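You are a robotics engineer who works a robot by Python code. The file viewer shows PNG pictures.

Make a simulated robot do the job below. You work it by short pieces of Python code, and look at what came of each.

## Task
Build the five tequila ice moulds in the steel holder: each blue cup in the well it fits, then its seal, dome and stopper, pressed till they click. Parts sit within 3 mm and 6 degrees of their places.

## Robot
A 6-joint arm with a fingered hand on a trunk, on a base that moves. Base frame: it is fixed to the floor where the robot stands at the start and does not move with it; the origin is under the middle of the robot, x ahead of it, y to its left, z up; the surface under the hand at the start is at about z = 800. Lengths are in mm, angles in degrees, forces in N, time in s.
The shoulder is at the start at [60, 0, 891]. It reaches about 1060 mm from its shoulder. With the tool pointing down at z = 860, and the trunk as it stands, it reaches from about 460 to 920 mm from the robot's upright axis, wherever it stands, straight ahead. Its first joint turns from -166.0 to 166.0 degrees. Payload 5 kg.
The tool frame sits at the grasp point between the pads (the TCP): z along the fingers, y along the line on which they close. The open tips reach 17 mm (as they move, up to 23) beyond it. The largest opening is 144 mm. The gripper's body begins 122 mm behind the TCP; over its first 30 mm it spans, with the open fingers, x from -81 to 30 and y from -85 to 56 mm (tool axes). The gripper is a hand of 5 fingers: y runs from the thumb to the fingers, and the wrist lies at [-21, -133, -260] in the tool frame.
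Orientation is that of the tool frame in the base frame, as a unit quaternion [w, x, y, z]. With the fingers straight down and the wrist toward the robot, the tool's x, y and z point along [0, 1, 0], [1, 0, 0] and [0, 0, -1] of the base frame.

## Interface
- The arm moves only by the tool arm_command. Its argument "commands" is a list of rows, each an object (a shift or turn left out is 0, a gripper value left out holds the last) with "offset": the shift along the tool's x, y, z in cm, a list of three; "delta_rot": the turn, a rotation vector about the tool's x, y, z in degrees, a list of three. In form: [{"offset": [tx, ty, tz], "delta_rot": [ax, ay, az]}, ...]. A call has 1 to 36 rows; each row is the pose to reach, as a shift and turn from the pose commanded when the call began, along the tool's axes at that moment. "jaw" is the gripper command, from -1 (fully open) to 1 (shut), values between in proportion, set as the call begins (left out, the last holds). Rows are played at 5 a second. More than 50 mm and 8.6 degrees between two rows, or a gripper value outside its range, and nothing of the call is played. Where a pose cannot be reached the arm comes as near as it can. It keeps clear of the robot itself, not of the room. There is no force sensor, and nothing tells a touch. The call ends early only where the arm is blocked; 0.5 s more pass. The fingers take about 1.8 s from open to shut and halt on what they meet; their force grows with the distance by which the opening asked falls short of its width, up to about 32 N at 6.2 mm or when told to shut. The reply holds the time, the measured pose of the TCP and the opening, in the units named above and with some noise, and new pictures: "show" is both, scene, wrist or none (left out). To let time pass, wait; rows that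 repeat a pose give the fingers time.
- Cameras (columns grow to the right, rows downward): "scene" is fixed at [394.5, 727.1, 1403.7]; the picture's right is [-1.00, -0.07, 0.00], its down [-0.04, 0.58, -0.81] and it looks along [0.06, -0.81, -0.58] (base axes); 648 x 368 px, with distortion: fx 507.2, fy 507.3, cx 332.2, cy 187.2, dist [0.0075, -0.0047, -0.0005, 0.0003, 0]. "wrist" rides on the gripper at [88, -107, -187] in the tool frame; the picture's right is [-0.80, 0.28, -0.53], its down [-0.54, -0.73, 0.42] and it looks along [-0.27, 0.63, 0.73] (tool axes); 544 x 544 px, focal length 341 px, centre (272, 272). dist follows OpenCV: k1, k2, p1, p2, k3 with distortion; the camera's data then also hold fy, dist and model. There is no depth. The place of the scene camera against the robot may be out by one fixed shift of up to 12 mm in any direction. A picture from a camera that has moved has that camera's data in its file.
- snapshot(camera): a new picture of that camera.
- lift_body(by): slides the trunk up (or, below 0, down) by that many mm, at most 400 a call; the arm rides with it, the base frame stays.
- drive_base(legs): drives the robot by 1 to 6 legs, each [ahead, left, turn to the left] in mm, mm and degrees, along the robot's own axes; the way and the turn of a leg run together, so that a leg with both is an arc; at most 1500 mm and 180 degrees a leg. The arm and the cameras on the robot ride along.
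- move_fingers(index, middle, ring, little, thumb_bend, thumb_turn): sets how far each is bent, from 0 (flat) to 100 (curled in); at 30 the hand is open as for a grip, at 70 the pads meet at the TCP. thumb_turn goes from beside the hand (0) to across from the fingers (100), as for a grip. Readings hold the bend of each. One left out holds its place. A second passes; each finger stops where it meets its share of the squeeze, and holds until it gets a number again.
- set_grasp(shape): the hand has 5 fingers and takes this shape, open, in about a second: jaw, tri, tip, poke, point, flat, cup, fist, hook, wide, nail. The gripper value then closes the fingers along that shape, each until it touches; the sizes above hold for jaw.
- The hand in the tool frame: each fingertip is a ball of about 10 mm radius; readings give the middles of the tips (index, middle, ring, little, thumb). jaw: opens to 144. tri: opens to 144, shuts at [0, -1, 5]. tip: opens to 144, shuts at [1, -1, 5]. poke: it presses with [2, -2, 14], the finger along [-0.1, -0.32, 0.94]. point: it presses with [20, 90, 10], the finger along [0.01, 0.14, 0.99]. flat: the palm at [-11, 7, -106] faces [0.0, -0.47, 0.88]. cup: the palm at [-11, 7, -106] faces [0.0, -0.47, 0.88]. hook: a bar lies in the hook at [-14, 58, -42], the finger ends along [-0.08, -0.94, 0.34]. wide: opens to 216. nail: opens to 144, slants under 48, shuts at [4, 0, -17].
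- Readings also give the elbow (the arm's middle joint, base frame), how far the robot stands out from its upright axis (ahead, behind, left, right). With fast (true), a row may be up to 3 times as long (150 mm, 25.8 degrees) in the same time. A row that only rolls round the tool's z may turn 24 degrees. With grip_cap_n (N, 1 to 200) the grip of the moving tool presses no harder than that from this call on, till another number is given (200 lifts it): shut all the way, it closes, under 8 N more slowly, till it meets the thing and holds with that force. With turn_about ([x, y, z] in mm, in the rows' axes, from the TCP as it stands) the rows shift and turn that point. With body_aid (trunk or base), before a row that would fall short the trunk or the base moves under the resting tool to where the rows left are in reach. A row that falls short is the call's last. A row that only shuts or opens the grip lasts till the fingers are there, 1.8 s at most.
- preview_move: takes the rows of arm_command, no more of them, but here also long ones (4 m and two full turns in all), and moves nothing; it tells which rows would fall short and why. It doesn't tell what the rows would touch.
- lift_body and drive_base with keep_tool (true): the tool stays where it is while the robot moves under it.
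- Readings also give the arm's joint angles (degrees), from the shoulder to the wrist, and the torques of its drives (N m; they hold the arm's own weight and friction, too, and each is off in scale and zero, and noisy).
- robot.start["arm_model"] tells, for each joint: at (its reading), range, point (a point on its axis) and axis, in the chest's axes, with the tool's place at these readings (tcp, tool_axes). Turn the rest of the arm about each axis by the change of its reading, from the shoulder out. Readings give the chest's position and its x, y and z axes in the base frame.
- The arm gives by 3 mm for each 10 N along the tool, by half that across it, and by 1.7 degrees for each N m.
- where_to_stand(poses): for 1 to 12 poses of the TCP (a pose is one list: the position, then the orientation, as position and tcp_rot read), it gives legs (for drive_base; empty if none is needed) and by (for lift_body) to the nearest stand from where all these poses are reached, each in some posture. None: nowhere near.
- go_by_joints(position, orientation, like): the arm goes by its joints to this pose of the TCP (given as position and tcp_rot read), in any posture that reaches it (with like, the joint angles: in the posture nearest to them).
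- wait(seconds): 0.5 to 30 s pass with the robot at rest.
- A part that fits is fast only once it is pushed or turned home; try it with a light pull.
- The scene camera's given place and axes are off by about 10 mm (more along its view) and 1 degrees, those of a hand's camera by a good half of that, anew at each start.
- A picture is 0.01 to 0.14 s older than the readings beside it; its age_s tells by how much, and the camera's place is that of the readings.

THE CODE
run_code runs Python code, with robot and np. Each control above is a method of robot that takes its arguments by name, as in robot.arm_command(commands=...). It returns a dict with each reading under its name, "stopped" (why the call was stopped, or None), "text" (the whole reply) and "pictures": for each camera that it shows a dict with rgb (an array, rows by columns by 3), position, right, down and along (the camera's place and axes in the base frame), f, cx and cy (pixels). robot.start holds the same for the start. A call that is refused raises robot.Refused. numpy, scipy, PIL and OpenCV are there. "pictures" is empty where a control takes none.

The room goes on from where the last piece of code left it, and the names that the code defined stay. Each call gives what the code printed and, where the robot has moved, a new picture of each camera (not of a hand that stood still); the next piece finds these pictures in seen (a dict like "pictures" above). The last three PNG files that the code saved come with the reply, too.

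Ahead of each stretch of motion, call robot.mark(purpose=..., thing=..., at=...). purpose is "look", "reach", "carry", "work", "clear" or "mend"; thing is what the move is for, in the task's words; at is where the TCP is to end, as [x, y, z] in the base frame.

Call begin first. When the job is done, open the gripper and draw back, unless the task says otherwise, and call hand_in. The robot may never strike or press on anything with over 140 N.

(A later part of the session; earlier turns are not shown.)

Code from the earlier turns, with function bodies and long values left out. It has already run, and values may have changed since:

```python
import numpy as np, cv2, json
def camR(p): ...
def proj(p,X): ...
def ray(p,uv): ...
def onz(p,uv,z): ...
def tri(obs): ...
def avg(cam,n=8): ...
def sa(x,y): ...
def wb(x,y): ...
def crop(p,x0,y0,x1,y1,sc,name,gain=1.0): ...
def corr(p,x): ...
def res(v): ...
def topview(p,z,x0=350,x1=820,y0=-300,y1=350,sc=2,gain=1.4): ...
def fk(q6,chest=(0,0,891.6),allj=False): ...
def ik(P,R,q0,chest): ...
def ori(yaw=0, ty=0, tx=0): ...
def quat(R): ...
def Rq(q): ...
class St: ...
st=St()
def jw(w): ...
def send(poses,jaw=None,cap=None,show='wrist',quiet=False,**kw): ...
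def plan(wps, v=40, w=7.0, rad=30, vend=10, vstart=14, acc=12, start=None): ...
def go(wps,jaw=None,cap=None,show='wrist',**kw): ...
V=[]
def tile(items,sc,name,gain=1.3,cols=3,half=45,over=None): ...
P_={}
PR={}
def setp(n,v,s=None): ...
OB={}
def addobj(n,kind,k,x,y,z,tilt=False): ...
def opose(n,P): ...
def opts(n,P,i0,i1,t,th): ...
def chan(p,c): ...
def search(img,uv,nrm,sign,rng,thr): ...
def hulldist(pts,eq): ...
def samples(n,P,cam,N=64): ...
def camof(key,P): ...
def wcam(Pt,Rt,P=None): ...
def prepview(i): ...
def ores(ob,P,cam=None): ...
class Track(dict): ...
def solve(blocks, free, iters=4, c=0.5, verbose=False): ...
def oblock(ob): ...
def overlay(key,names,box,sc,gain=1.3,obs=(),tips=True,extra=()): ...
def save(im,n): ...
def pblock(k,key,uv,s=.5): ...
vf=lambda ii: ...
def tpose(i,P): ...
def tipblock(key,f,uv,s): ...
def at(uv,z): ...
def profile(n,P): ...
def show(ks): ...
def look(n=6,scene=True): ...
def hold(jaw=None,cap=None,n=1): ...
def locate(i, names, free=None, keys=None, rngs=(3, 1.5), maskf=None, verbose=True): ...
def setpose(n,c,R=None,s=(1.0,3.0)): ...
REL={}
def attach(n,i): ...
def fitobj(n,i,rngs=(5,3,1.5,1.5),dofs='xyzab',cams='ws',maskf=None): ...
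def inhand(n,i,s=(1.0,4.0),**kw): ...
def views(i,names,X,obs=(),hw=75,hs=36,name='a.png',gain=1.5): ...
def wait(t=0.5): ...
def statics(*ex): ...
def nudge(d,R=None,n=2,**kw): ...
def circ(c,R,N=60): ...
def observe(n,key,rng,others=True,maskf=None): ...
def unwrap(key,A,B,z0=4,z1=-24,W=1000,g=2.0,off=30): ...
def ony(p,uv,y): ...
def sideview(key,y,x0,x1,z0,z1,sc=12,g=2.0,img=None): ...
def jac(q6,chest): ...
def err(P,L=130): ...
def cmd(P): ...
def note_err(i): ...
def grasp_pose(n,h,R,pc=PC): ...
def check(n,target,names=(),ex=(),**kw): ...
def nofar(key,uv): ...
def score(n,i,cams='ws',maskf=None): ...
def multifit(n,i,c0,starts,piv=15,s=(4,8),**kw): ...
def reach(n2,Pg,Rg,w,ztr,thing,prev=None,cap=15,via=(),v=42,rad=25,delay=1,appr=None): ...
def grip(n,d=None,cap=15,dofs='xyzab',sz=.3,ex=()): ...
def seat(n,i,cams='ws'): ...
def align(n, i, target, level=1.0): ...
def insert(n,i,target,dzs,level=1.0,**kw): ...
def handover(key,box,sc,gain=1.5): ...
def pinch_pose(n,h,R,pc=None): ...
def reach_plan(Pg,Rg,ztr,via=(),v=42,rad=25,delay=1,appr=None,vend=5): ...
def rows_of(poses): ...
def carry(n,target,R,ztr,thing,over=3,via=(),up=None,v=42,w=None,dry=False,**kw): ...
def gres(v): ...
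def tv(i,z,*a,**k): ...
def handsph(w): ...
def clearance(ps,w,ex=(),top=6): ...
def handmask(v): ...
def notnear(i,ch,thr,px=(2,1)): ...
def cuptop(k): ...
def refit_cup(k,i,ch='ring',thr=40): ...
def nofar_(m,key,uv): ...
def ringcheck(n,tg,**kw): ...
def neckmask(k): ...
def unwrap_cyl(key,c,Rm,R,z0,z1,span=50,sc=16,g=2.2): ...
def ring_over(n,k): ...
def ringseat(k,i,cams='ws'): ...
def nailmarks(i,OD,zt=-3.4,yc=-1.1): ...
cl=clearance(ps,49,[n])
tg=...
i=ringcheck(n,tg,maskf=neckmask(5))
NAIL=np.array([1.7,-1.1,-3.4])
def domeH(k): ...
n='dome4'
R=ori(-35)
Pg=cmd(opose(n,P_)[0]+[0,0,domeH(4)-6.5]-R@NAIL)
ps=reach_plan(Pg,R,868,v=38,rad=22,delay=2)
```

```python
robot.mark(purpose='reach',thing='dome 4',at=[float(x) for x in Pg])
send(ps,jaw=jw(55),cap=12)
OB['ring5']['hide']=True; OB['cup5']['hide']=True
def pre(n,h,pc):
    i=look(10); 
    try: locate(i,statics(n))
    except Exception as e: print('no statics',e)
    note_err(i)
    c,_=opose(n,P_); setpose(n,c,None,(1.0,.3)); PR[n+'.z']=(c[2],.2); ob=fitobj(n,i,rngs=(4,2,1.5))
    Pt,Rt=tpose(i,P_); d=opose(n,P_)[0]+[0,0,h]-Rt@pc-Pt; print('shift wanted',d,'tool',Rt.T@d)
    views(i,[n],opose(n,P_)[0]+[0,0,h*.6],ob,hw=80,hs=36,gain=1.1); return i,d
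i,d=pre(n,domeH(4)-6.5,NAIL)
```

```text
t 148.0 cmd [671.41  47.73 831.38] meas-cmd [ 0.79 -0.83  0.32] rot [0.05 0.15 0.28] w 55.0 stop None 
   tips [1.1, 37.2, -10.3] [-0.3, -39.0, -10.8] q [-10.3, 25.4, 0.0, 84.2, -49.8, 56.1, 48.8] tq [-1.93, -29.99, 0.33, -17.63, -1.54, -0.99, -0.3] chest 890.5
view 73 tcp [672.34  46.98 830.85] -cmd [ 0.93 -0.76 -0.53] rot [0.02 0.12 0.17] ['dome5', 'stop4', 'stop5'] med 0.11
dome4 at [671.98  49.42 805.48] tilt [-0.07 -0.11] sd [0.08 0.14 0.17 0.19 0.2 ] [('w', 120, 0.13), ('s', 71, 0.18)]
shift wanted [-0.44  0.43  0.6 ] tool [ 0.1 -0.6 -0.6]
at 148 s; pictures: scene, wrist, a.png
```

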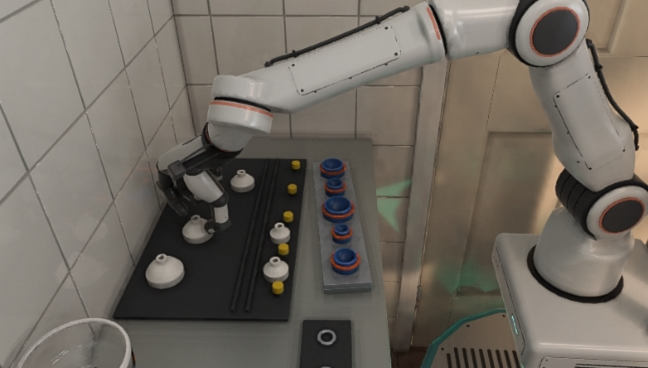

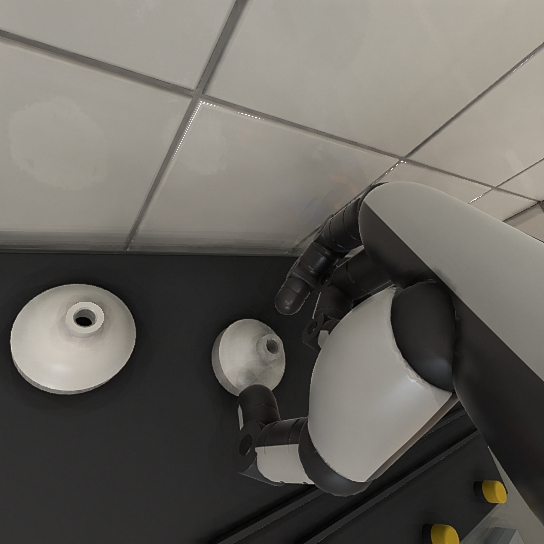

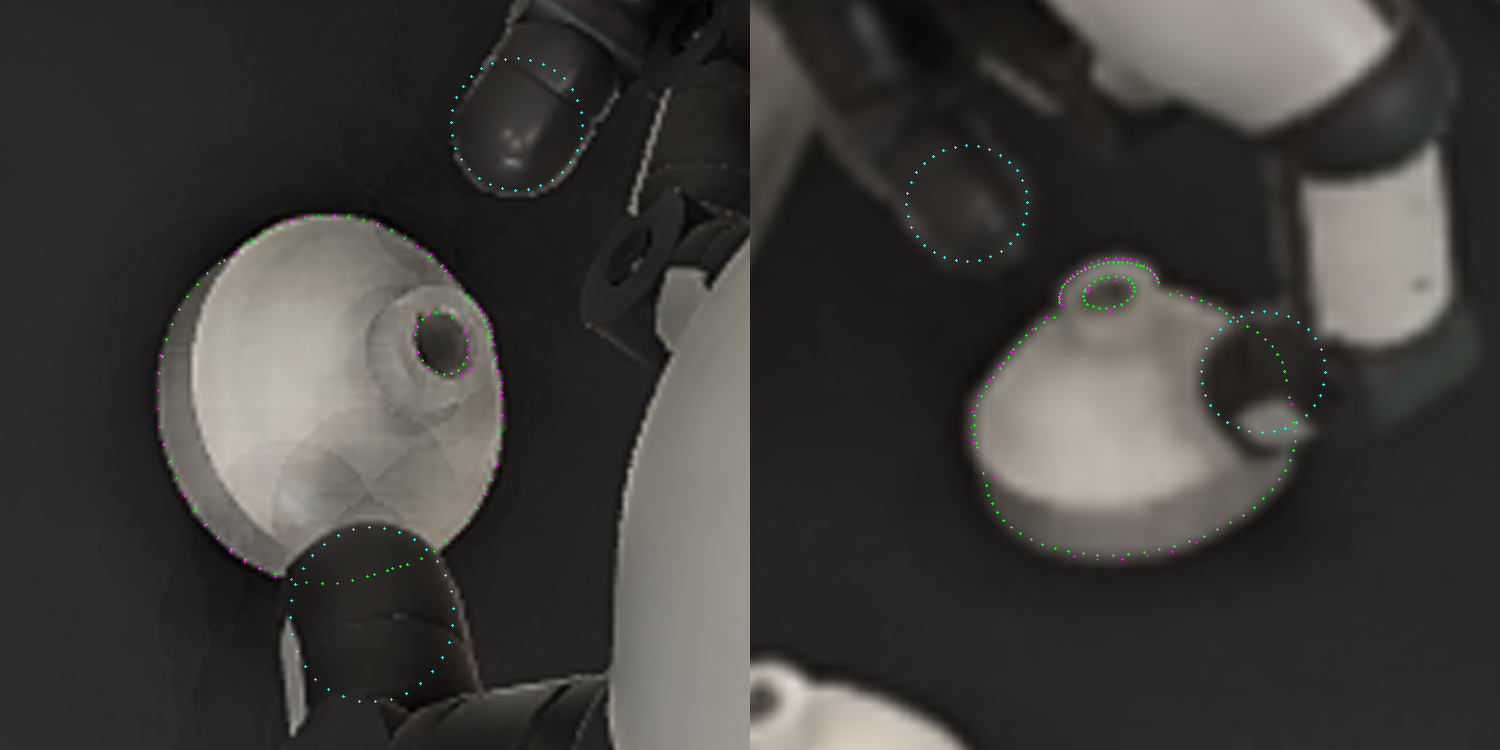

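```python
NAIL=np.array([3.3,-1.1,-3.4])
send([(st.P+st.R@np.array([-1.5,-.6,0]),st.R)])
hold(jaw=1,cap=10)
i=look(12); locate(i,statics(n))
c,R=opose(n,P_); setpose(n,c,R,(1.5,3)); ob=fitobj(n,i,rngs=(4,2,1.5)); attach(n,i); print('rel',REL[n][0], tpose(i,P_)[0])
views(i,[n],opose(n,P_)[0]+[0,0,20],ob,hw=80,hs=36,gain=1.3)
```

```text
t 148.6 cmd [670.06  46.85 831.38] meas-cmd [-0.46 -1.55  0.52] rot [0.   0.   0.28] w 55.0 stop None 
   tips [1.1, 37.2, -10.3] [-0.3, -39.0, -10.8] q [-10.2, 25.1, 0.0, 84.6, -49.8, 55.9, 48.9] tq [-1.49, -29.35, 0.49, -18.12, -1.83, -0.99, -0.23] chest 890.5
t 150.9 cmd [670.06  46.85 831.38] meas-cmd [-0.66 -1.55  0.22] rot [0.05 0.15 0.28] w 9.5 stop None 
   tips [5.1, 12.0, -15.7] [3.3, -19.2, -18.8] q [-10.2, 25.2, 0.0, 84.6, -49.8, 55.9, 48.9] tq [-1.96, -28.4, 0.09, -18.13, -1.75, -1.0, -0.23] chest 890.4
view 74 tcp [670.62  46.11 830.51] -cmd [ 0.56 -0.73 -0.87] rot [0.05 0.14 0.15] ['dome5', 'stop4', 'stop5'] med 0.09
dome4 at [669.95  51.27 804.72] tilt [-0.96  0.98] sd [0.23 0.39 0.6  0.48 0.52] [('w', 53, 0.08), ('s', 36, 0.14)]
rel [ 3.87 -3.43 25.8 ] [670.62  46.11 830.51]
at 151 s; pictures: scene, wrist, a.png
```

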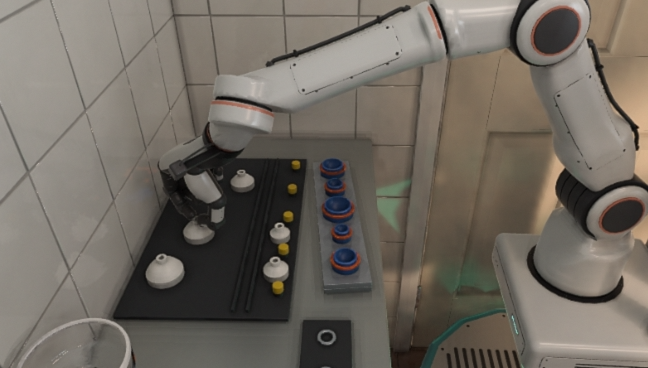

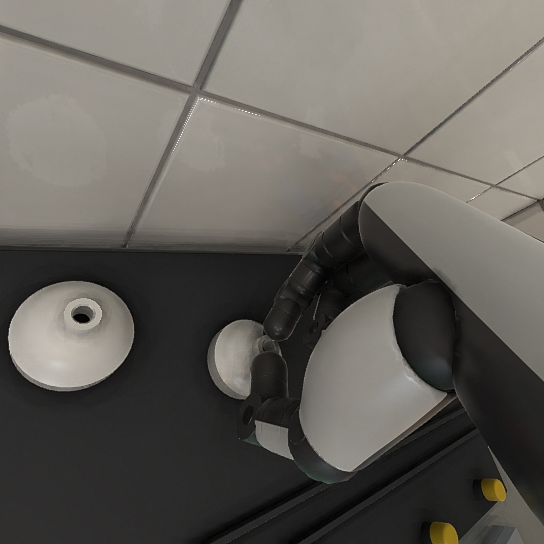

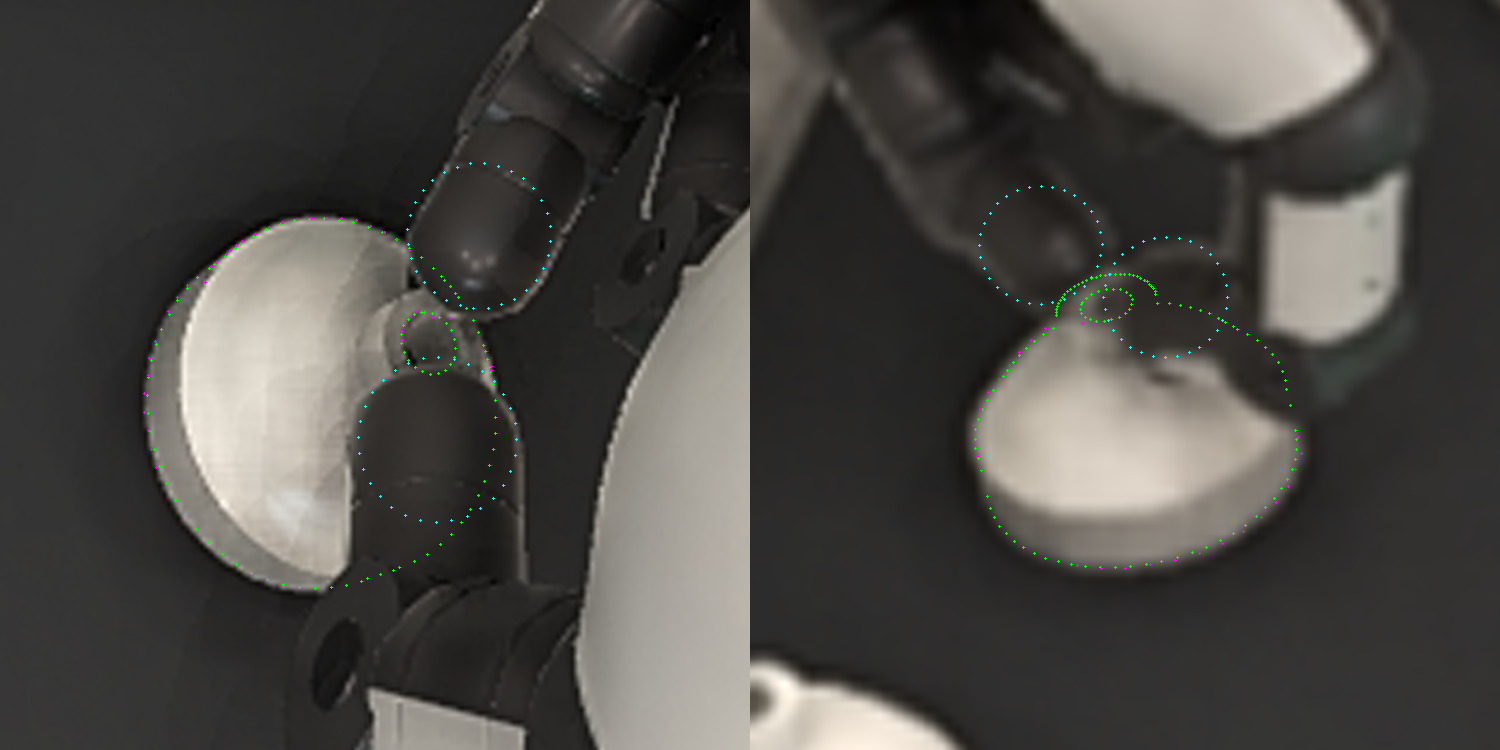

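```python
from scipy.ndimage import map_coordinates, gaussian_filter1d
def circobs(n,key,idx,rng,sign=-1,ch='lum',face=.25,thr=6,maskf=None,step=None,img=None):
    cam=camof(key,P_); c,R=opose(n,P_); pr=np.array(profile(n,P_)[0]); r=pr[idx,0]
    rpx=cam['f']*r/((c-cam['position'])@cam['along']); N=int(np.clip(2*np.pi*rpx/(step or (2.5 if key[1]=='w' else 1.5)),16,120))
    th=np.arange(N)*2*np.pi/N; I=np.full(N,idx); X=opts(n,P_,I,I,np.zeros(N),th); X2=opts(n,P_,I,I,np.zeros(N),th+.01)
    out=np.c_[np.cos(th),np.sin(th),np.zeros(N)]@R.T; vw=cam['position']-X; vw[:,2]=0; vw/=np.linalg.norm(vw,axis=1)[:,None]
    uv=proj(cam,X); tn=proj(cam,X2)-uv; tn/=np.linalg.norm(tn,axis=1)[:,None]; nn=np.c_[tn[:,1],-tn[:,0]]
    nn*=np.sign(((proj(cam,X+out*.1)-uv)*nn).sum(1))[:,None]
    k=(out*vw).sum(1)>face
    if key[1]=='w': k&=handmask(V[key[0]])[np.clip(uv[:,1].round().astype(int),0,543),np.clip(uv[:,0].round().astype(int),0,543)]==0
    if maskf: k&=maskf(key,uv)
    im=chan(V[key[0]][key[1]],ch) if img is None else img; s=np.arange(-rng-1,rng+1.01,.1); L=[]
    for j in np.where(k)[0]:
        pts=uv[j]+s[:,None]*nn[j]; p=np.mean([map_coordinates(im,[pts[:,1]+o*tn[j,1],pts[:,0]+o*tn[j,0]],order=1) for o in(-.7,0,.7)],0)
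        g=sign*gaussian_filter1d(p,5,order=1,mode='nearest')*10; g[:10]=g[-10:]=-1e9; m=g.argmax()
        if g[m]>thr and 10<m<len(s)-11: L.append([idx,idx,0,th[j],*(uv[j]+s[m]*nn[j]),*nn[j],0])
    return (n,key,np.array(L)) if len(L)>=6 else None
def fit2(n,i,getobs,rngs=(4,2,1.5),dofs='xyzab',quiet=False):
    for rng in rngs:
        ob=[o for o in getobs(rng) if o]
        sg=solve([oblock(o) for o in ob],[n+'.'+d for d in dofs],2,c=.4 if rng<2.5 else 1)
    if not quiet: print(n,'at',opose(n,P_)[0],'tilt',np.array([P_[n+'.a'],P_[n+'.b']]),'sd',np.array(list(sg.values())),[(o[1][1],len(o[2]),round(float(np.median(ores(o,P_))),2),round(float(np.median(abs(ores(o,P_)))),2)) for o in ob])
    return ob
def domeobs(n,i,cams='ws',maskf=None):
    def g(rng):
        o=[]
        for c in cams:
            r=rng if c=='w' else max(1.,rng*.5)
            o+=[observe(n,(i,c),r,maskf=maskf),circobs(n,(i,c),1,r,thr=5,maskf=maskf)]
        return o
    return g
for m in ('dome5',n):
    c,R=opose(m,P_); keep={k:(P_[m+'.'+k],PR[m+'.'+k]) for k in 'xyzab'}
    setpose(m,c,None,(1.5,3)); ob=fit2(m,i,domeobs(m,i))
    if m!=n:
        for k,(a,b) in keep.items(): P_[m+'.'+k]=a; PR[m+'.'+k]=b
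views(i,[],opose(n,P_)[0]+[0,0,15],ob,hw=60,hs=26,gain=1.3)
```

```text
dome5 at [696.12 155.14 805.33] tilt [-0.18 -0.3 ] sd [0.06 0.05 0.14 0.19 0.17] [('w', 131, -0.04, 0.07), ('w', 32, -0.02, 0.07), ('s', 96, -0.02, 0.16), ('s', 29, -0.21, 0.21)]
dome4 at [669.81  51.75 805.24] tilt [-0.5  -0.03] sd [0.14 0.2  0.36 0.42 0.43] [('w', 63, -0.1, 0.14), ('w', 28, 0.1, 0.11), ('s', 37, -0.08, 0.08), ('s', 22, 0.0, 0.1)]
at 151 s; pictures: a.png
```

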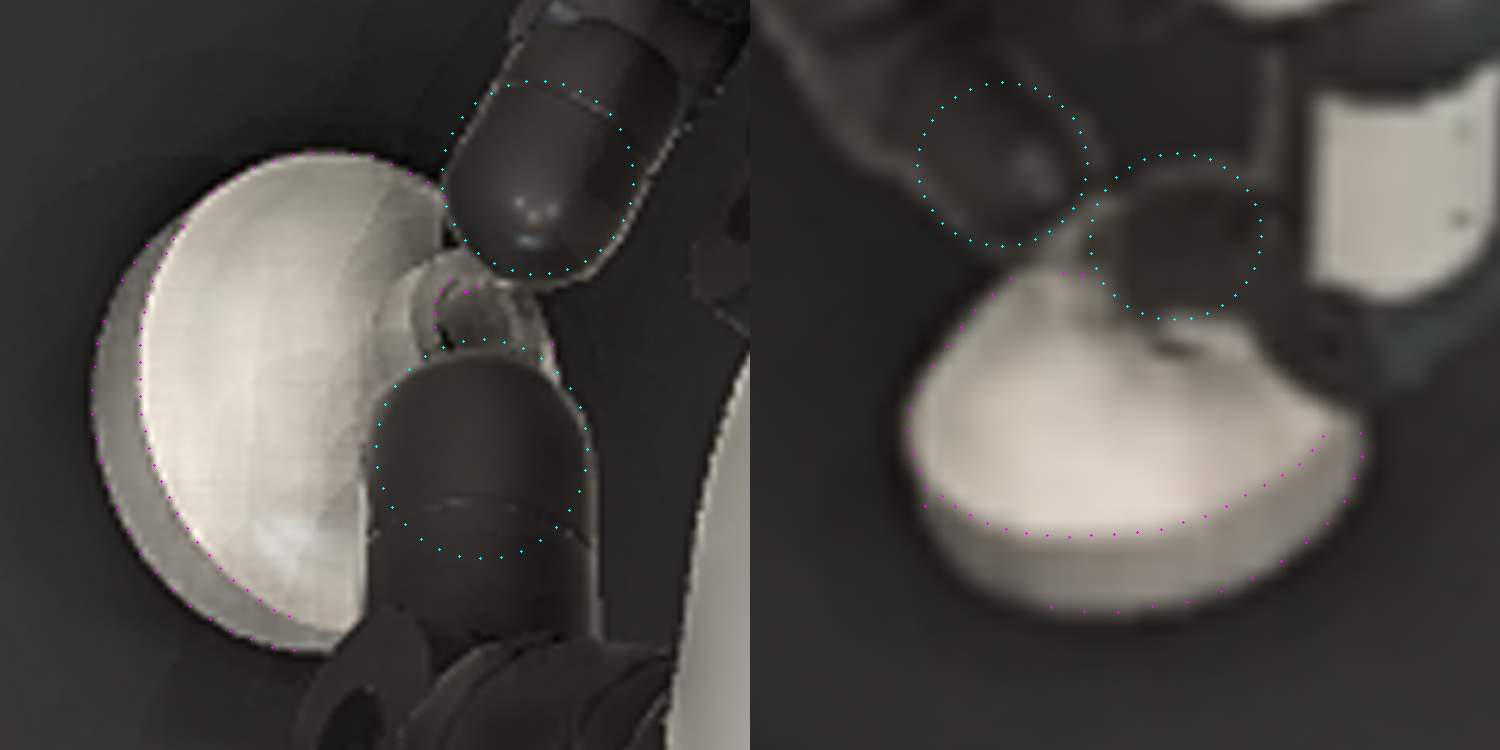

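```python
c,R=opose(n,P_); setpose(n,c,None,(1.5,.5)); PR[n+'.z']=(805.44,.1); ob=fit2(n,i,domeobs(n,i),rngs=(1.5,)); attach(n,i); print(REL[n][0])
def dome_in(n,i,s=(1.5,4),**kw):
    Pt,Rt=tpose(i,P_); r0=REL[n][0].copy(); setpose(n,Pt+Rt@REL[n][0],Rt@REL[n][1],s); ob=fit2(n,i,domeobs(n,i,**kw),rngs=(3,2,1.5)); attach(n,i); print('   rel',REL[n][0],'change',REL[n][0]-r0); return ob
def dome_over(n,k):
    i=look(12); locate(i,statics(n)); note_err(i); ob=dome_in(n,i)
    tg=cuptop(k); print('to target',tg-opose(n,P_)[0])
    views(i,['cup%s'%k],tg+[0,0,8],ob,hw=65,hs=32,gain=1.3); return i,tg
print(REL[n])
ps=carry(n,cuptop(4),ori(0),880,'dome 4',over=4.5,rad=22,v=36,dry=True)
print(np.array([p for p,_ in ps]).round(0))
carry(n,cuptop(4),ori(0),880,'dome 4',over=4.5,rad=22,v=36)
i,tg=dome_over(n,4)
```

```text
dome4 at [669.77  51.93 805.43] tilt [-0.21 -0.05] sd [0.09 0.13 0.1  0.33 0.32] [('w', 62, -0.07, 0.13), ('w', 28, 0.05, 0.05), ('s', 37, -0.05, 0.08), ('s', 22, -0.06, 0.07)]
[ 4.3  -3.96 25.09]
(array([ 4.3 , -3.96, 25.09]), array([[ 0.57,  0.82,  0.  ],
       [ 0.82, -0.57, -0.01],
       [-0.  ,  0.  , -1.  ]]))
14 {'wall': (28.4, 1, 5), 'cup4': (32.7, 13, 9), 'ring4': (38.2, 13, 9), 'holder': (53.9, 13, 9), 'cup2': (55.0, 9, 11), 'stop5': (57.1, 13, 2)}
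[[ 670.   47.  839.]
 [ 670.   47.  857.]
 [ 663.   41.  877.]
 [ 641.   21.  880.]
 [ 616.   -1.  881.]
 [ 592.  -23.  881.]
 [ 567.  -45.  881.]
 [ 543.  -67.  881.]
 [ 518.  -89.  881.]
 [ 494. -111.  882.]
 [ 469. -132.  882.]
 [ 451. -149.  881.]
 [ 448. -152.  871.]
 [ 448. -152.  867.]]
14 {'wall': (28.4, 1, 5), 'cup4': (32.7, 13, 9), 'ring4': (38.2, 13, 9), 'holder': (53.9, 13, 9), 'cup2': (55.0, 9, 11), 'stop5': (57.1, 13, 2)}
t 154.1 cmd [ 447.86 -151.69  867.11] meas-cmd [-0.96 -0.41  1.99] rot [0.08 0.08 0.  ] w 4.6 stop None 
   tips [5.7, 10.5, -15.4] [2.9, -19.1, -17.4] q [27.0, -8.2, 0.0, 120.2, 15.6, 43.1, -55.1] tq [-2.26, -13.59, 0.37, -17.72, 0.78, -0.58, -0.31] chest 891.0
view 75 tcp [ 446.82 -153.34  869.26] -cmd [-1.05 -1.65  2.16] rot [-0.06  0.05 -0.11] ['dome5', 'dome3', 'dome1', 'stop3', 'stop4', 'stop5'] med 0.12
dome4 at [ 444.07 -149.07  841.97] tilt [ 1.73 -2.24] sd [0.33 0.28 0.43 0.79 0.82] [('w', 29, 0.07, 0.68), ('s', 27, 0.29, 0.45)]
   rel [ 4.29 -2.73 27.29] change [-0.01  1.24  2.2 ]
to target [-0.96  0.1  -4.1 ]
at 154 s; pictures: scene, wrist, a.png
```

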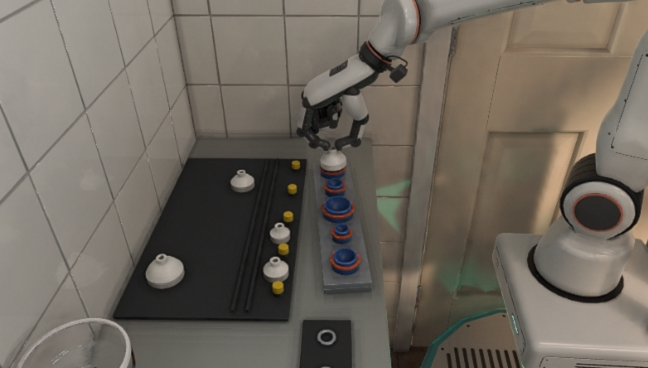

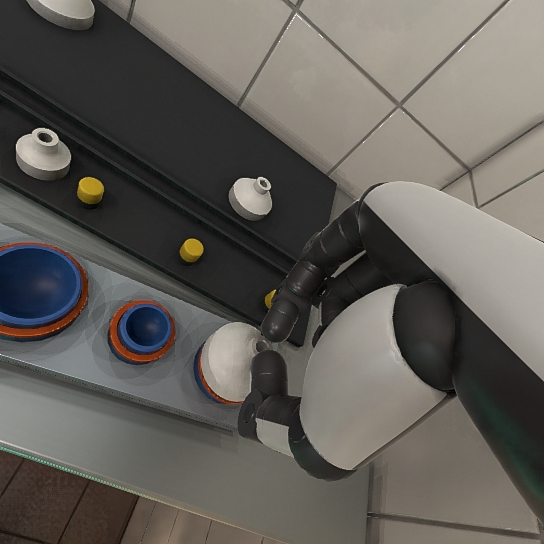

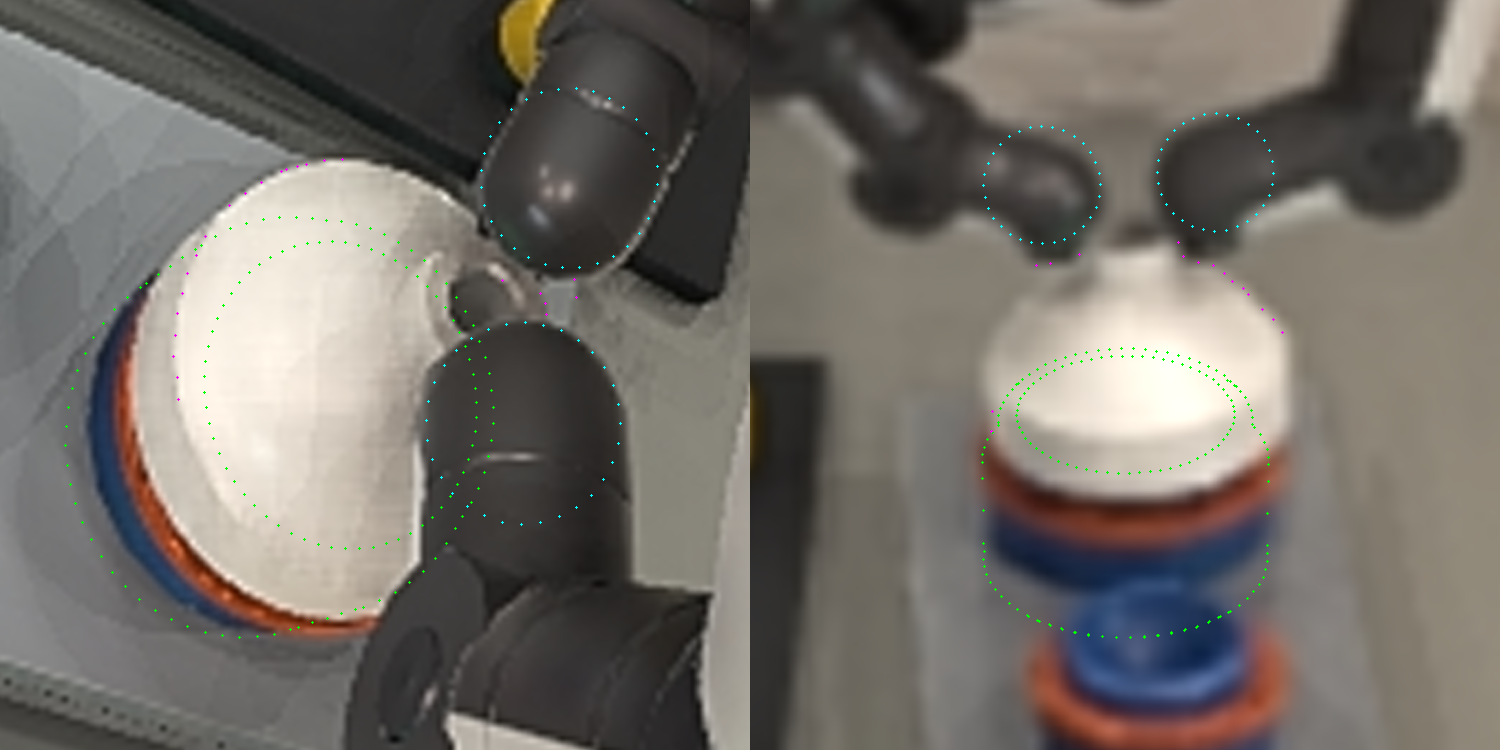

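```python
for z0 in (-2,-5):
    setpose(n,cuptop(4)+[0,0,z0],None,(4,6)); ob=fit2(n,i,domeobs(n,i),rngs=(5,3,2,1.5))
Pt,Rt=tpose(i,P_); print('rel',Rt.T@(opose(n,P_)[0]-Pt), 'vs cuptop',opose(n,P_)[0]-cuptop(4))
views(i,[n],tg+[0,0,8],ob,hw=65,hs=32,gain=1.0)
print(st.last['text'])
```

```text
dome4 at [ 440.75 -146.68  839.8 ] tilt [-0.02  3.02] sd [0.14 0.13 0.23 0.39 0.3 ] [('w', 82, -0.09, 0.14), ('w', 21, 0.2, 0.2), ('s', 59, -0.01, 0.16), ('s', 20, -0.0, 0.15)]
dome4 at [ 440.76 -146.68  839.79] tilt [-0.01  3.01] sd [0.14 0.13 0.23 0.39 0.3 ] [('w', 82, -0.09, 0.14), ('w', 21, 0.2, 0.2), ('s', 59, -0.02, 0.16), ('s', 20, -0.0, 0.15)]
rel [ 6.68 -6.05 29.47] vs cuptop [-2.36  2.29  1.92]
time_s: 154.1
position: [446.9, -152.1, 869.1]
tcp_rot: [-0.001, 0.707, 0.707, 0.0]
width: 4.6
shape: nail
bend: [75.0, 100.0, 100.0, 100.0, 50.0, 100.0]
fingertips: [[5.7, 10.5, -15.4], [-11.6, -3.9, -83.0], [-35.1, -6.2, -92.7], [-52.9, -8.0, -99.8], [2.9, -19.1, -17.4]]
joint angles: [27.0, -8.2, 0.0, 120.2, 15.6, 43.1, -55.1]
joint torques: [-2.26, -13.59, 0.37, -17.72, 0.78, -0.58, -0.31]
elbow: [-39.4, 3.6, 1250.7]
joints allow a turn about the tool's z of: [10.0, -100.0]
trunk travel left (down, up): [-300.0, 290.0]
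robot x, y, heading: [-89.7, -0.6, 0.2]
stands out: [607.0, 319.0, 319.0, 319.0]
chest position: [-88.7, -0.1, 891.0]
chest axes: [[1.0, 0.0, -0.0004], [0.0, 1.0, -0.0001], [0.0004, 0.0001, 1.0]]
at 154 s; pictures: a.png
```

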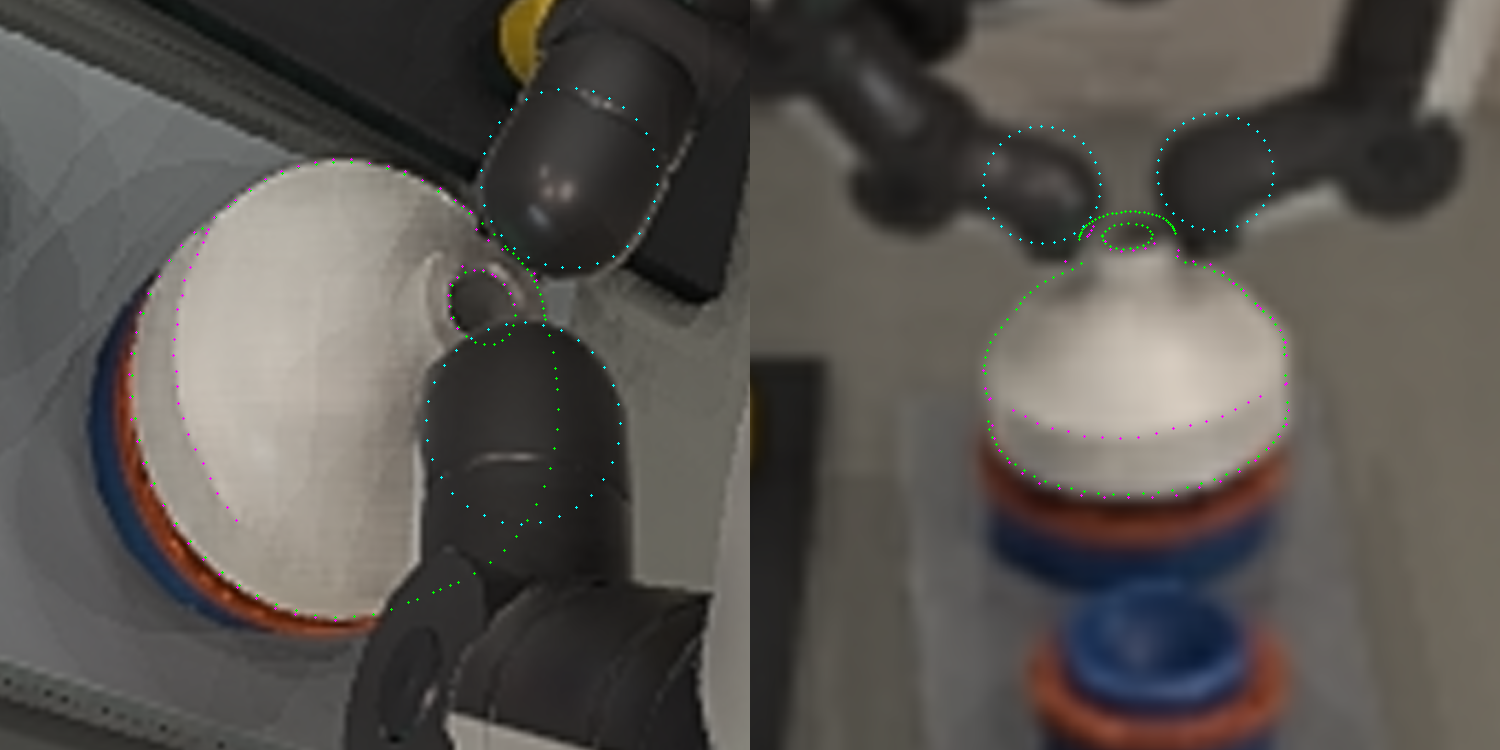

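```python
attach(n,i)
P,R=align(n,i,tg+[0,0,1.2],1.0); print(P-st.P)
robot.mark(purpose='carry',thing='dome 4',at=[float(x) for x in P])
nudge(P-st.P,R,n=2)
def dome_in(n,i,s=(2.5,5),**kw):
    Pt,Rt=tpose(i,P_); r0=REL[n][0].copy(); setpose(n,Pt+Rt@REL[n][0],Rt@REL[n][1],s); ob=fit2(n,i,domeobs(n,i,**kw),rngs=(5,3,2,1.5)); attach(n,i); print('   rel',REL[n][0],'change',REL[n][0]-r0); return ob
def dome_over(n,k,note=True):
    i=look(12); locate(i,statics(n)); 
    if note: note_err(i)
    ob=dome_in(n,i)
    tg=cuptop(k); print('dome - cuptop',opose(n,P_)[0]-tg)
    views(i,[n],tg+[0,0,8],ob,hw=65,hs=32,gain=1.1); return i,tg
i,tg=dome_over(n,4,False)
```

```text
[ 0.8  -2.3  -0.44]
t 155.0 cmd [ 448.66 -153.99  866.66] meas-cmd [-0.76 -1.21  1.44] rot [-0.18  0.1  -0.  ] w 4.8 stop None 
   tips [5.7, 10.5, -15.4] [2.9, -19.1, -17.4] q [28.1, -9.4, 0.0, 122.5, 21.6, 40.2, -59.9] tq [-1.63, -13.6, 0.25, -18.74, 1.09, -0.7, -0.13] chest 890.9
view 76 tcp [ 447.58 -155.58  867.71] -cmd [-1.08 -1.6   1.04] rot [-0.21  0.24  0.  ] ['dome5', 'dome3', 'dome1', 'stop3', 'stop4', 'stop5'] med 0.13
dome4 at [ 442.73 -149.18  837.61] tilt [-0.49  1.03] sd [0.16 0.13 0.25 0.4  0.31] [('w', 79, -0.1, 0.13), ('w', 22, 0.13, 0.18), ('s', 55, 0.06, 0.21), ('s', 21, 0.1, 0.1)]
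   rel [ 6.51 -6.3  29.81] change [-0.17 -0.25  0.34]
dome - cuptop [-0.38 -0.21 -0.27]
at 155 s; pictures: scene, wrist, a.png
```

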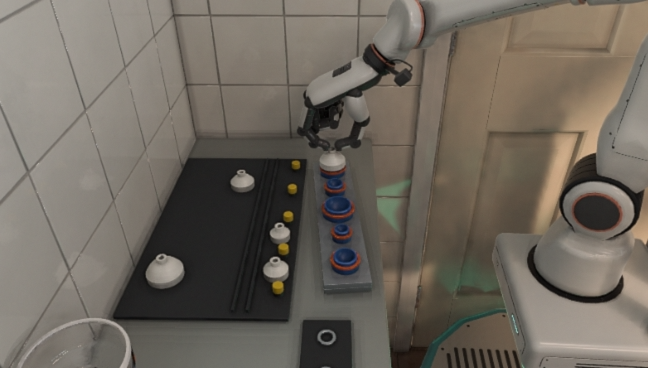

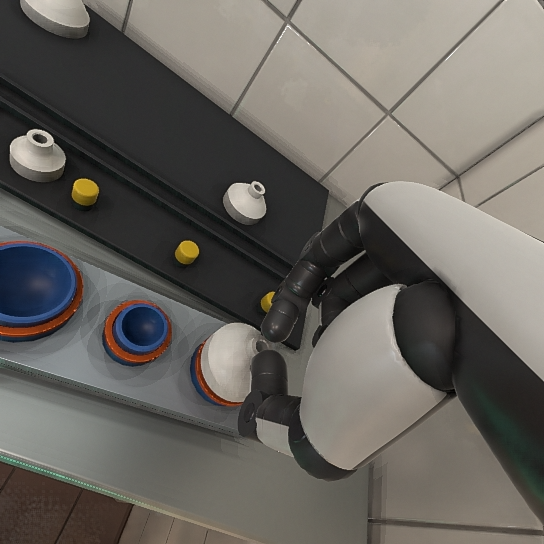

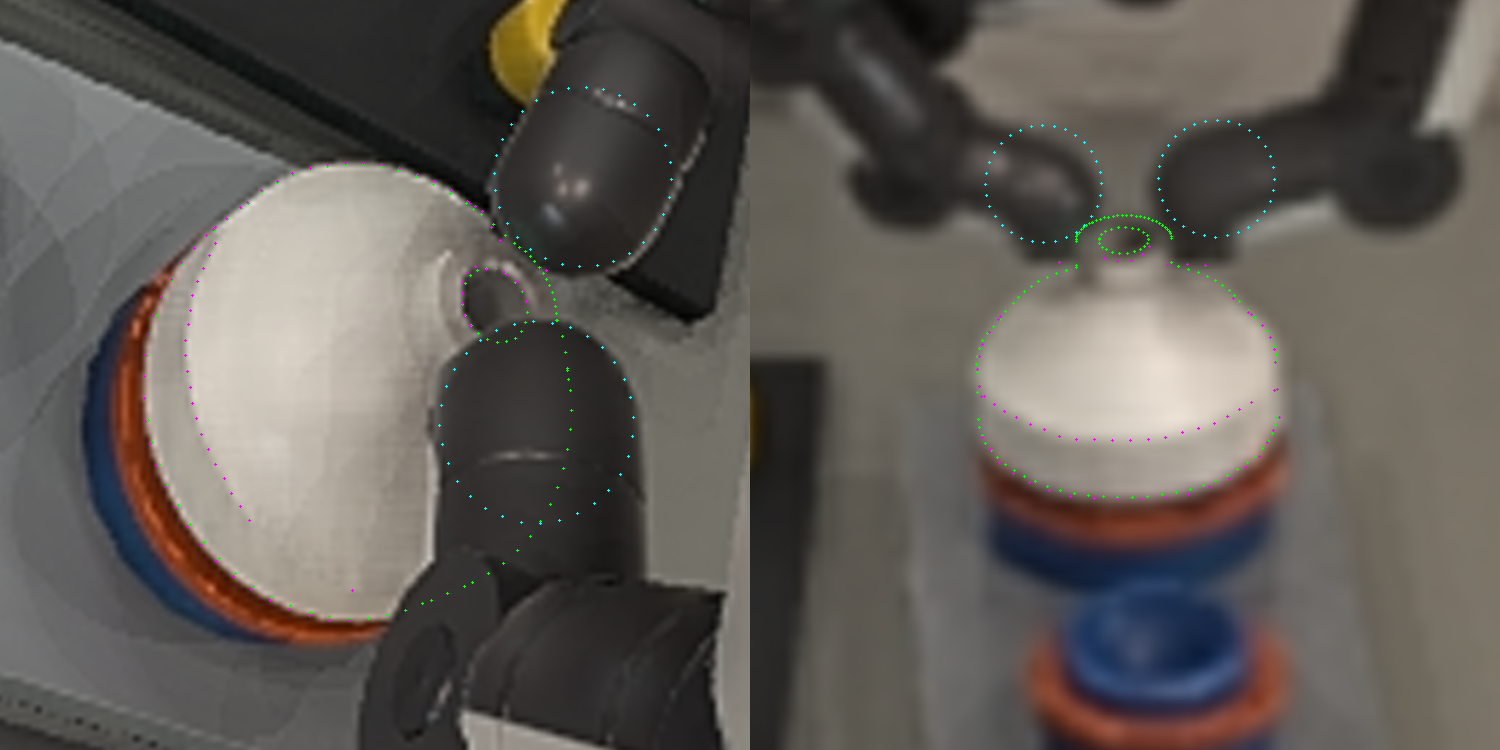

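```python
robot.mark(purpose='work',thing='dome 4',at=[float(x) for x in st.P+[0.3,0.2,-8]])
P0=st.P+[0.3,0.2,0]
send([(P0+[0,0,z],st.R) for z in (-2,-5,-8)])
i,tg=dome_over(n,4,False)
```

```text
t 155.9 cmd [ 448.96 -153.79  858.66] meas-cmd [-0.36 -1.81  3.94] rot [-0.09 -0.15 -0.08] w 5.2 stop None 
   tips [5.7, 10.0, -16.3] [2.9, -19.1, -17.4] q [28.1, -8.9, 0.0, 123.0, 22.7, 39.3, -60.5] tq [-1.58, -11.75, 0.49, -15.82, 0.96, -0.67, -0.33] chest 891.1
view 77 tcp [ 448.18 -156.17  862.45] -cmd [-0.78 -2.39  3.79] rot [-0.1   0.02 -0.06] ['dome5', 'dome3', 'dome1', 'stop3', 'stop4', 'stop5'] med 0.12
dome4 at [ 443.27 -149.62  832.82] tilt [-0.53  0.67] sd [0.15 0.14 0.23 0.42 0.31] [('w', 75, -0.05, 0.15), ('w', 23, 0.08, 0.11), ('s', 65, 0.06, 0.15), ('s', 21, -0.0, 0.1)]
   rel [ 6.59 -6.46 29.32] change [ 0.08 -0.15 -0.49]
dome - cuptop [ 0.16 -0.65 -5.05]
at 156 s; pictures: scene, wrist, a.png
```

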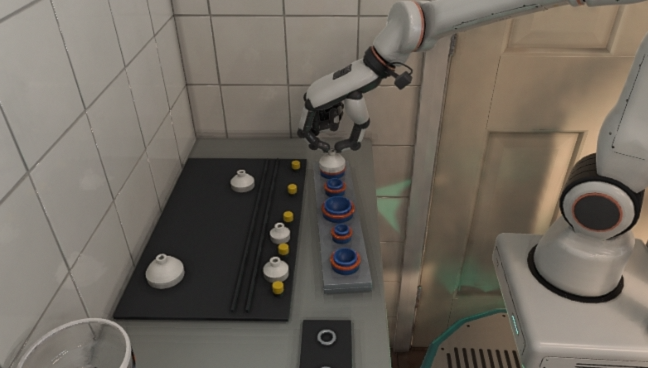

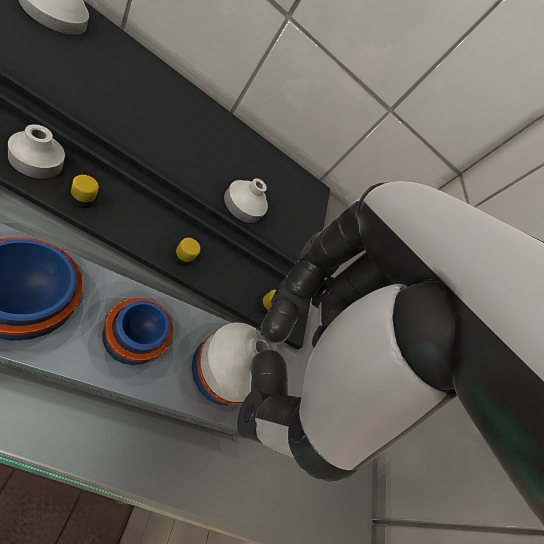

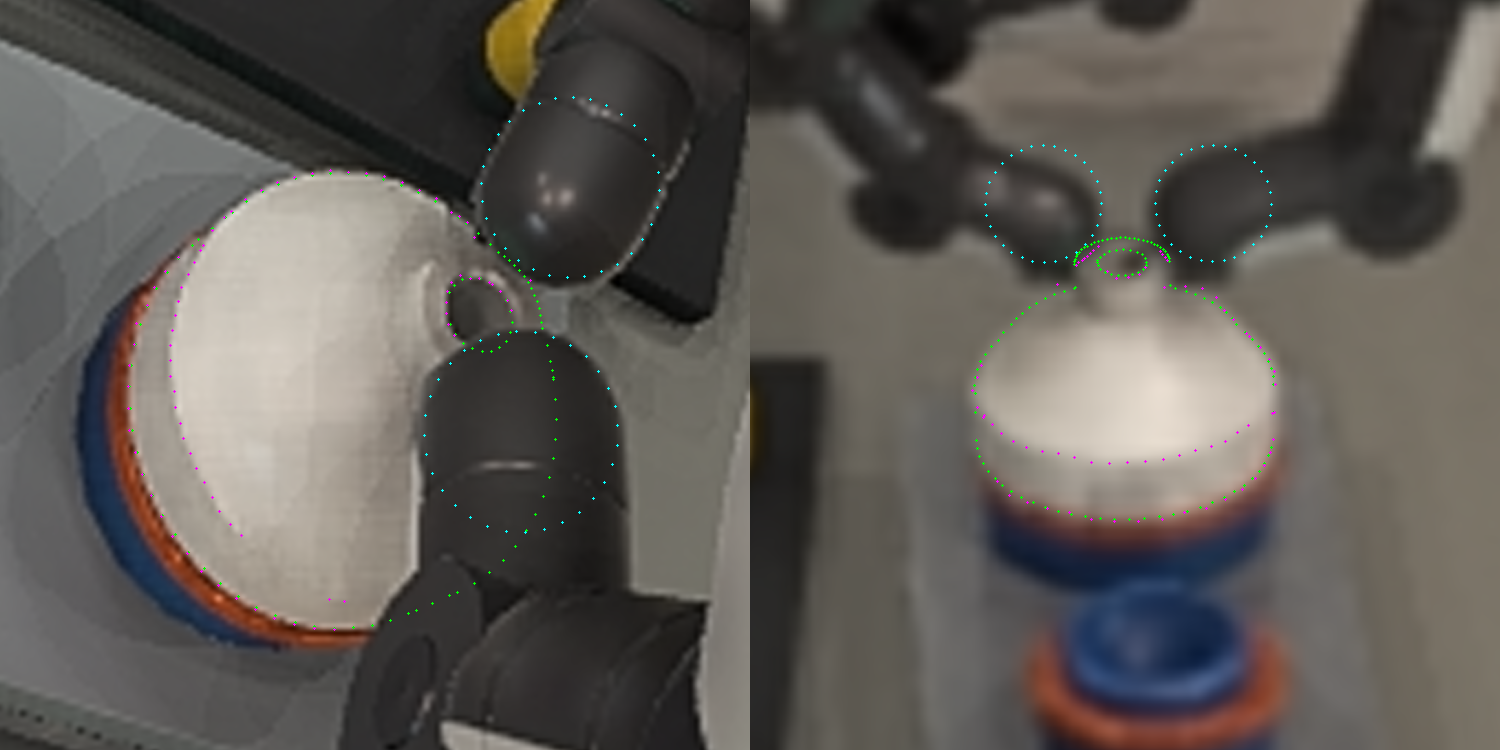

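```python
P0=st.P+[0,0.7,0]
robot.mark(purpose='work',thing='dome 4',at=[float(x) for x in P0+[0,0,-9]])
send([(P0+[0,0,z],st.R) for z in (-3,-6,-9)])
i,tg=dome_over(n,4,False)
```

```text
t 156.8 cmd [ 448.96 -153.09  849.66] meas-cmd [ 0.14 -1.81 11.94] rot [-0.09 -0.31 -0.08] w 7.5 stop None 
   tips [5.7, 10.0, -16.3] [4.5, -19.7, -18.2] q [28.2, -8.8, 0.0, 123.2, 23.6, 38.7, -61.2] tq [-1.99, -4.92, 0.24, -7.63, -0.25, 0.34, -0.62] chest 891.0
view 78 tcp [ 448.62 -156.22  860.88] -cmd [-0.34 -3.13 11.22] rot [-0.1  -0.22 -0.07] ['dome5', 'dome3', 'dome1', 'stop3', 'stop4', 'stop5'] med 0.14
dome4 at [ 443.43 -149.35  832.62] tilt [-0.71  0.22] sd [0.14 0.13 0.22 0.39 0.3 ] [('w', 76, -0.1, 0.16), ('w', 24, 0.14, 0.19), ('s', 74, 0.02, 0.14), ('s', 21, 0.1, 0.1)]
   rel [ 6.9  -6.78 27.91] change [ 0.31 -0.33 -1.41]
dome - cuptop [ 0.32 -0.38 -5.25]
at 157 s; pictures: scene, wrist, a.png
```

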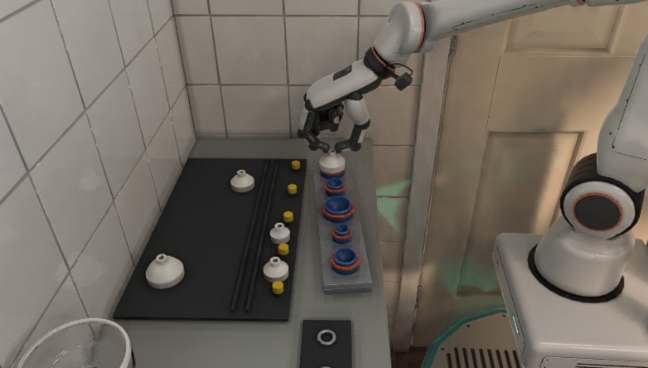

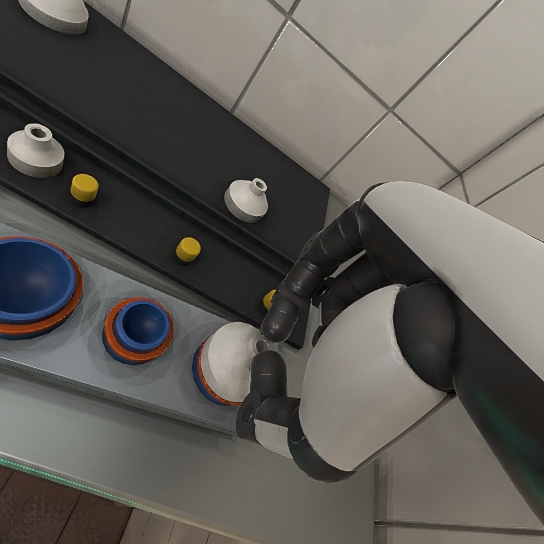

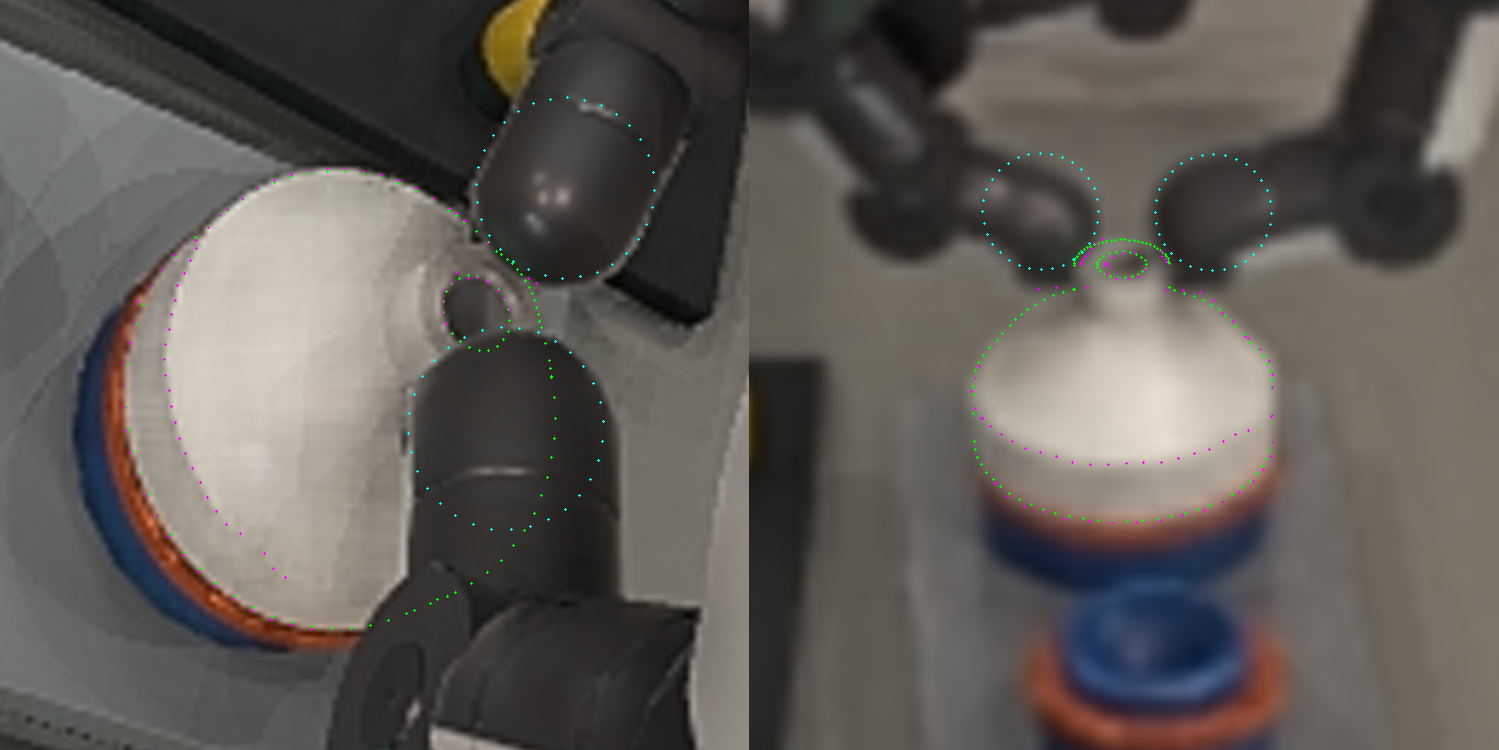

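```python
P1=st.P+[0.2,-1.0,14.2]
robot.mark(purpose='work',thing='dome 4',at=[float(x) for x in P1])
send([(st.P+[0.1,-.6,7],st.R),(P1-[0,0,2.5],st.R),(P1,st.R)])
i,tg=dome_over(n,4,False)
def strip(keys,X,hw=24,sc=15,gain=1.3,name='b.png',hh=None):
    ims=[]
    for key in keys:
        u=proj(camof(key,P_),X)[0]; hh_=hh or hw; box=(u[0]-hw,u[1]-hh_,u[0]+hw,u[1]+hh_); ims.append(overlay(key,[],box,sc,gain,tips=False))
    h=min(m.shape[0] for m in ims); from PIL import Image; Image.fromarray(np.hstack([m[:h] for m in ims])).save(name)
strip([(i-1,'s'),(i,'s')],tg-[0,0,5])
```

```text
t 158.3 cmd [ 449.16 -154.09  863.86] meas-cmd [1.04 0.29 0.94] rot [-0.01 -0.06 -0.  ] w 5.0 stop None 
   tips [5.7, 10.0, -16.3] [3.5, -19.4, -18.5] q [27.9, -9.0, 0.0, 122.7, 22.1, 39.5, -59.9] tq [-2.38, -14.35, 0.67, -18.29, 1.12, -0.68, -0.22] chest 890.6
view 79 tcp [ 448.85 -155.22  863.97] -cmd [-0.31 -1.13  0.1 ] rot [-0.15  0.1  -0.05] ['dome5', 'dome3', 'dome1', 'stop3', 'stop4', 'stop5'] med 0.13
dome4 at [ 443.61 -148.35  834.64] tilt [-0.39  0.91] sd [0.14 0.13 0.24 0.38 0.3 ] [('w', 77, -0.04, 0.14), ('w', 21, 0.09, 0.1), ('s', 54, -0.02, 0.12), ('s', 20, 0.0, 0.1)]
   rel [ 6.93 -6.72 29.  ] change [0.03 0.06 1.1 ]
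dome - cuptop [ 0.5   0.62 -3.23]
at 158 s; pictures: scene, wrist, a.png, b.png
```

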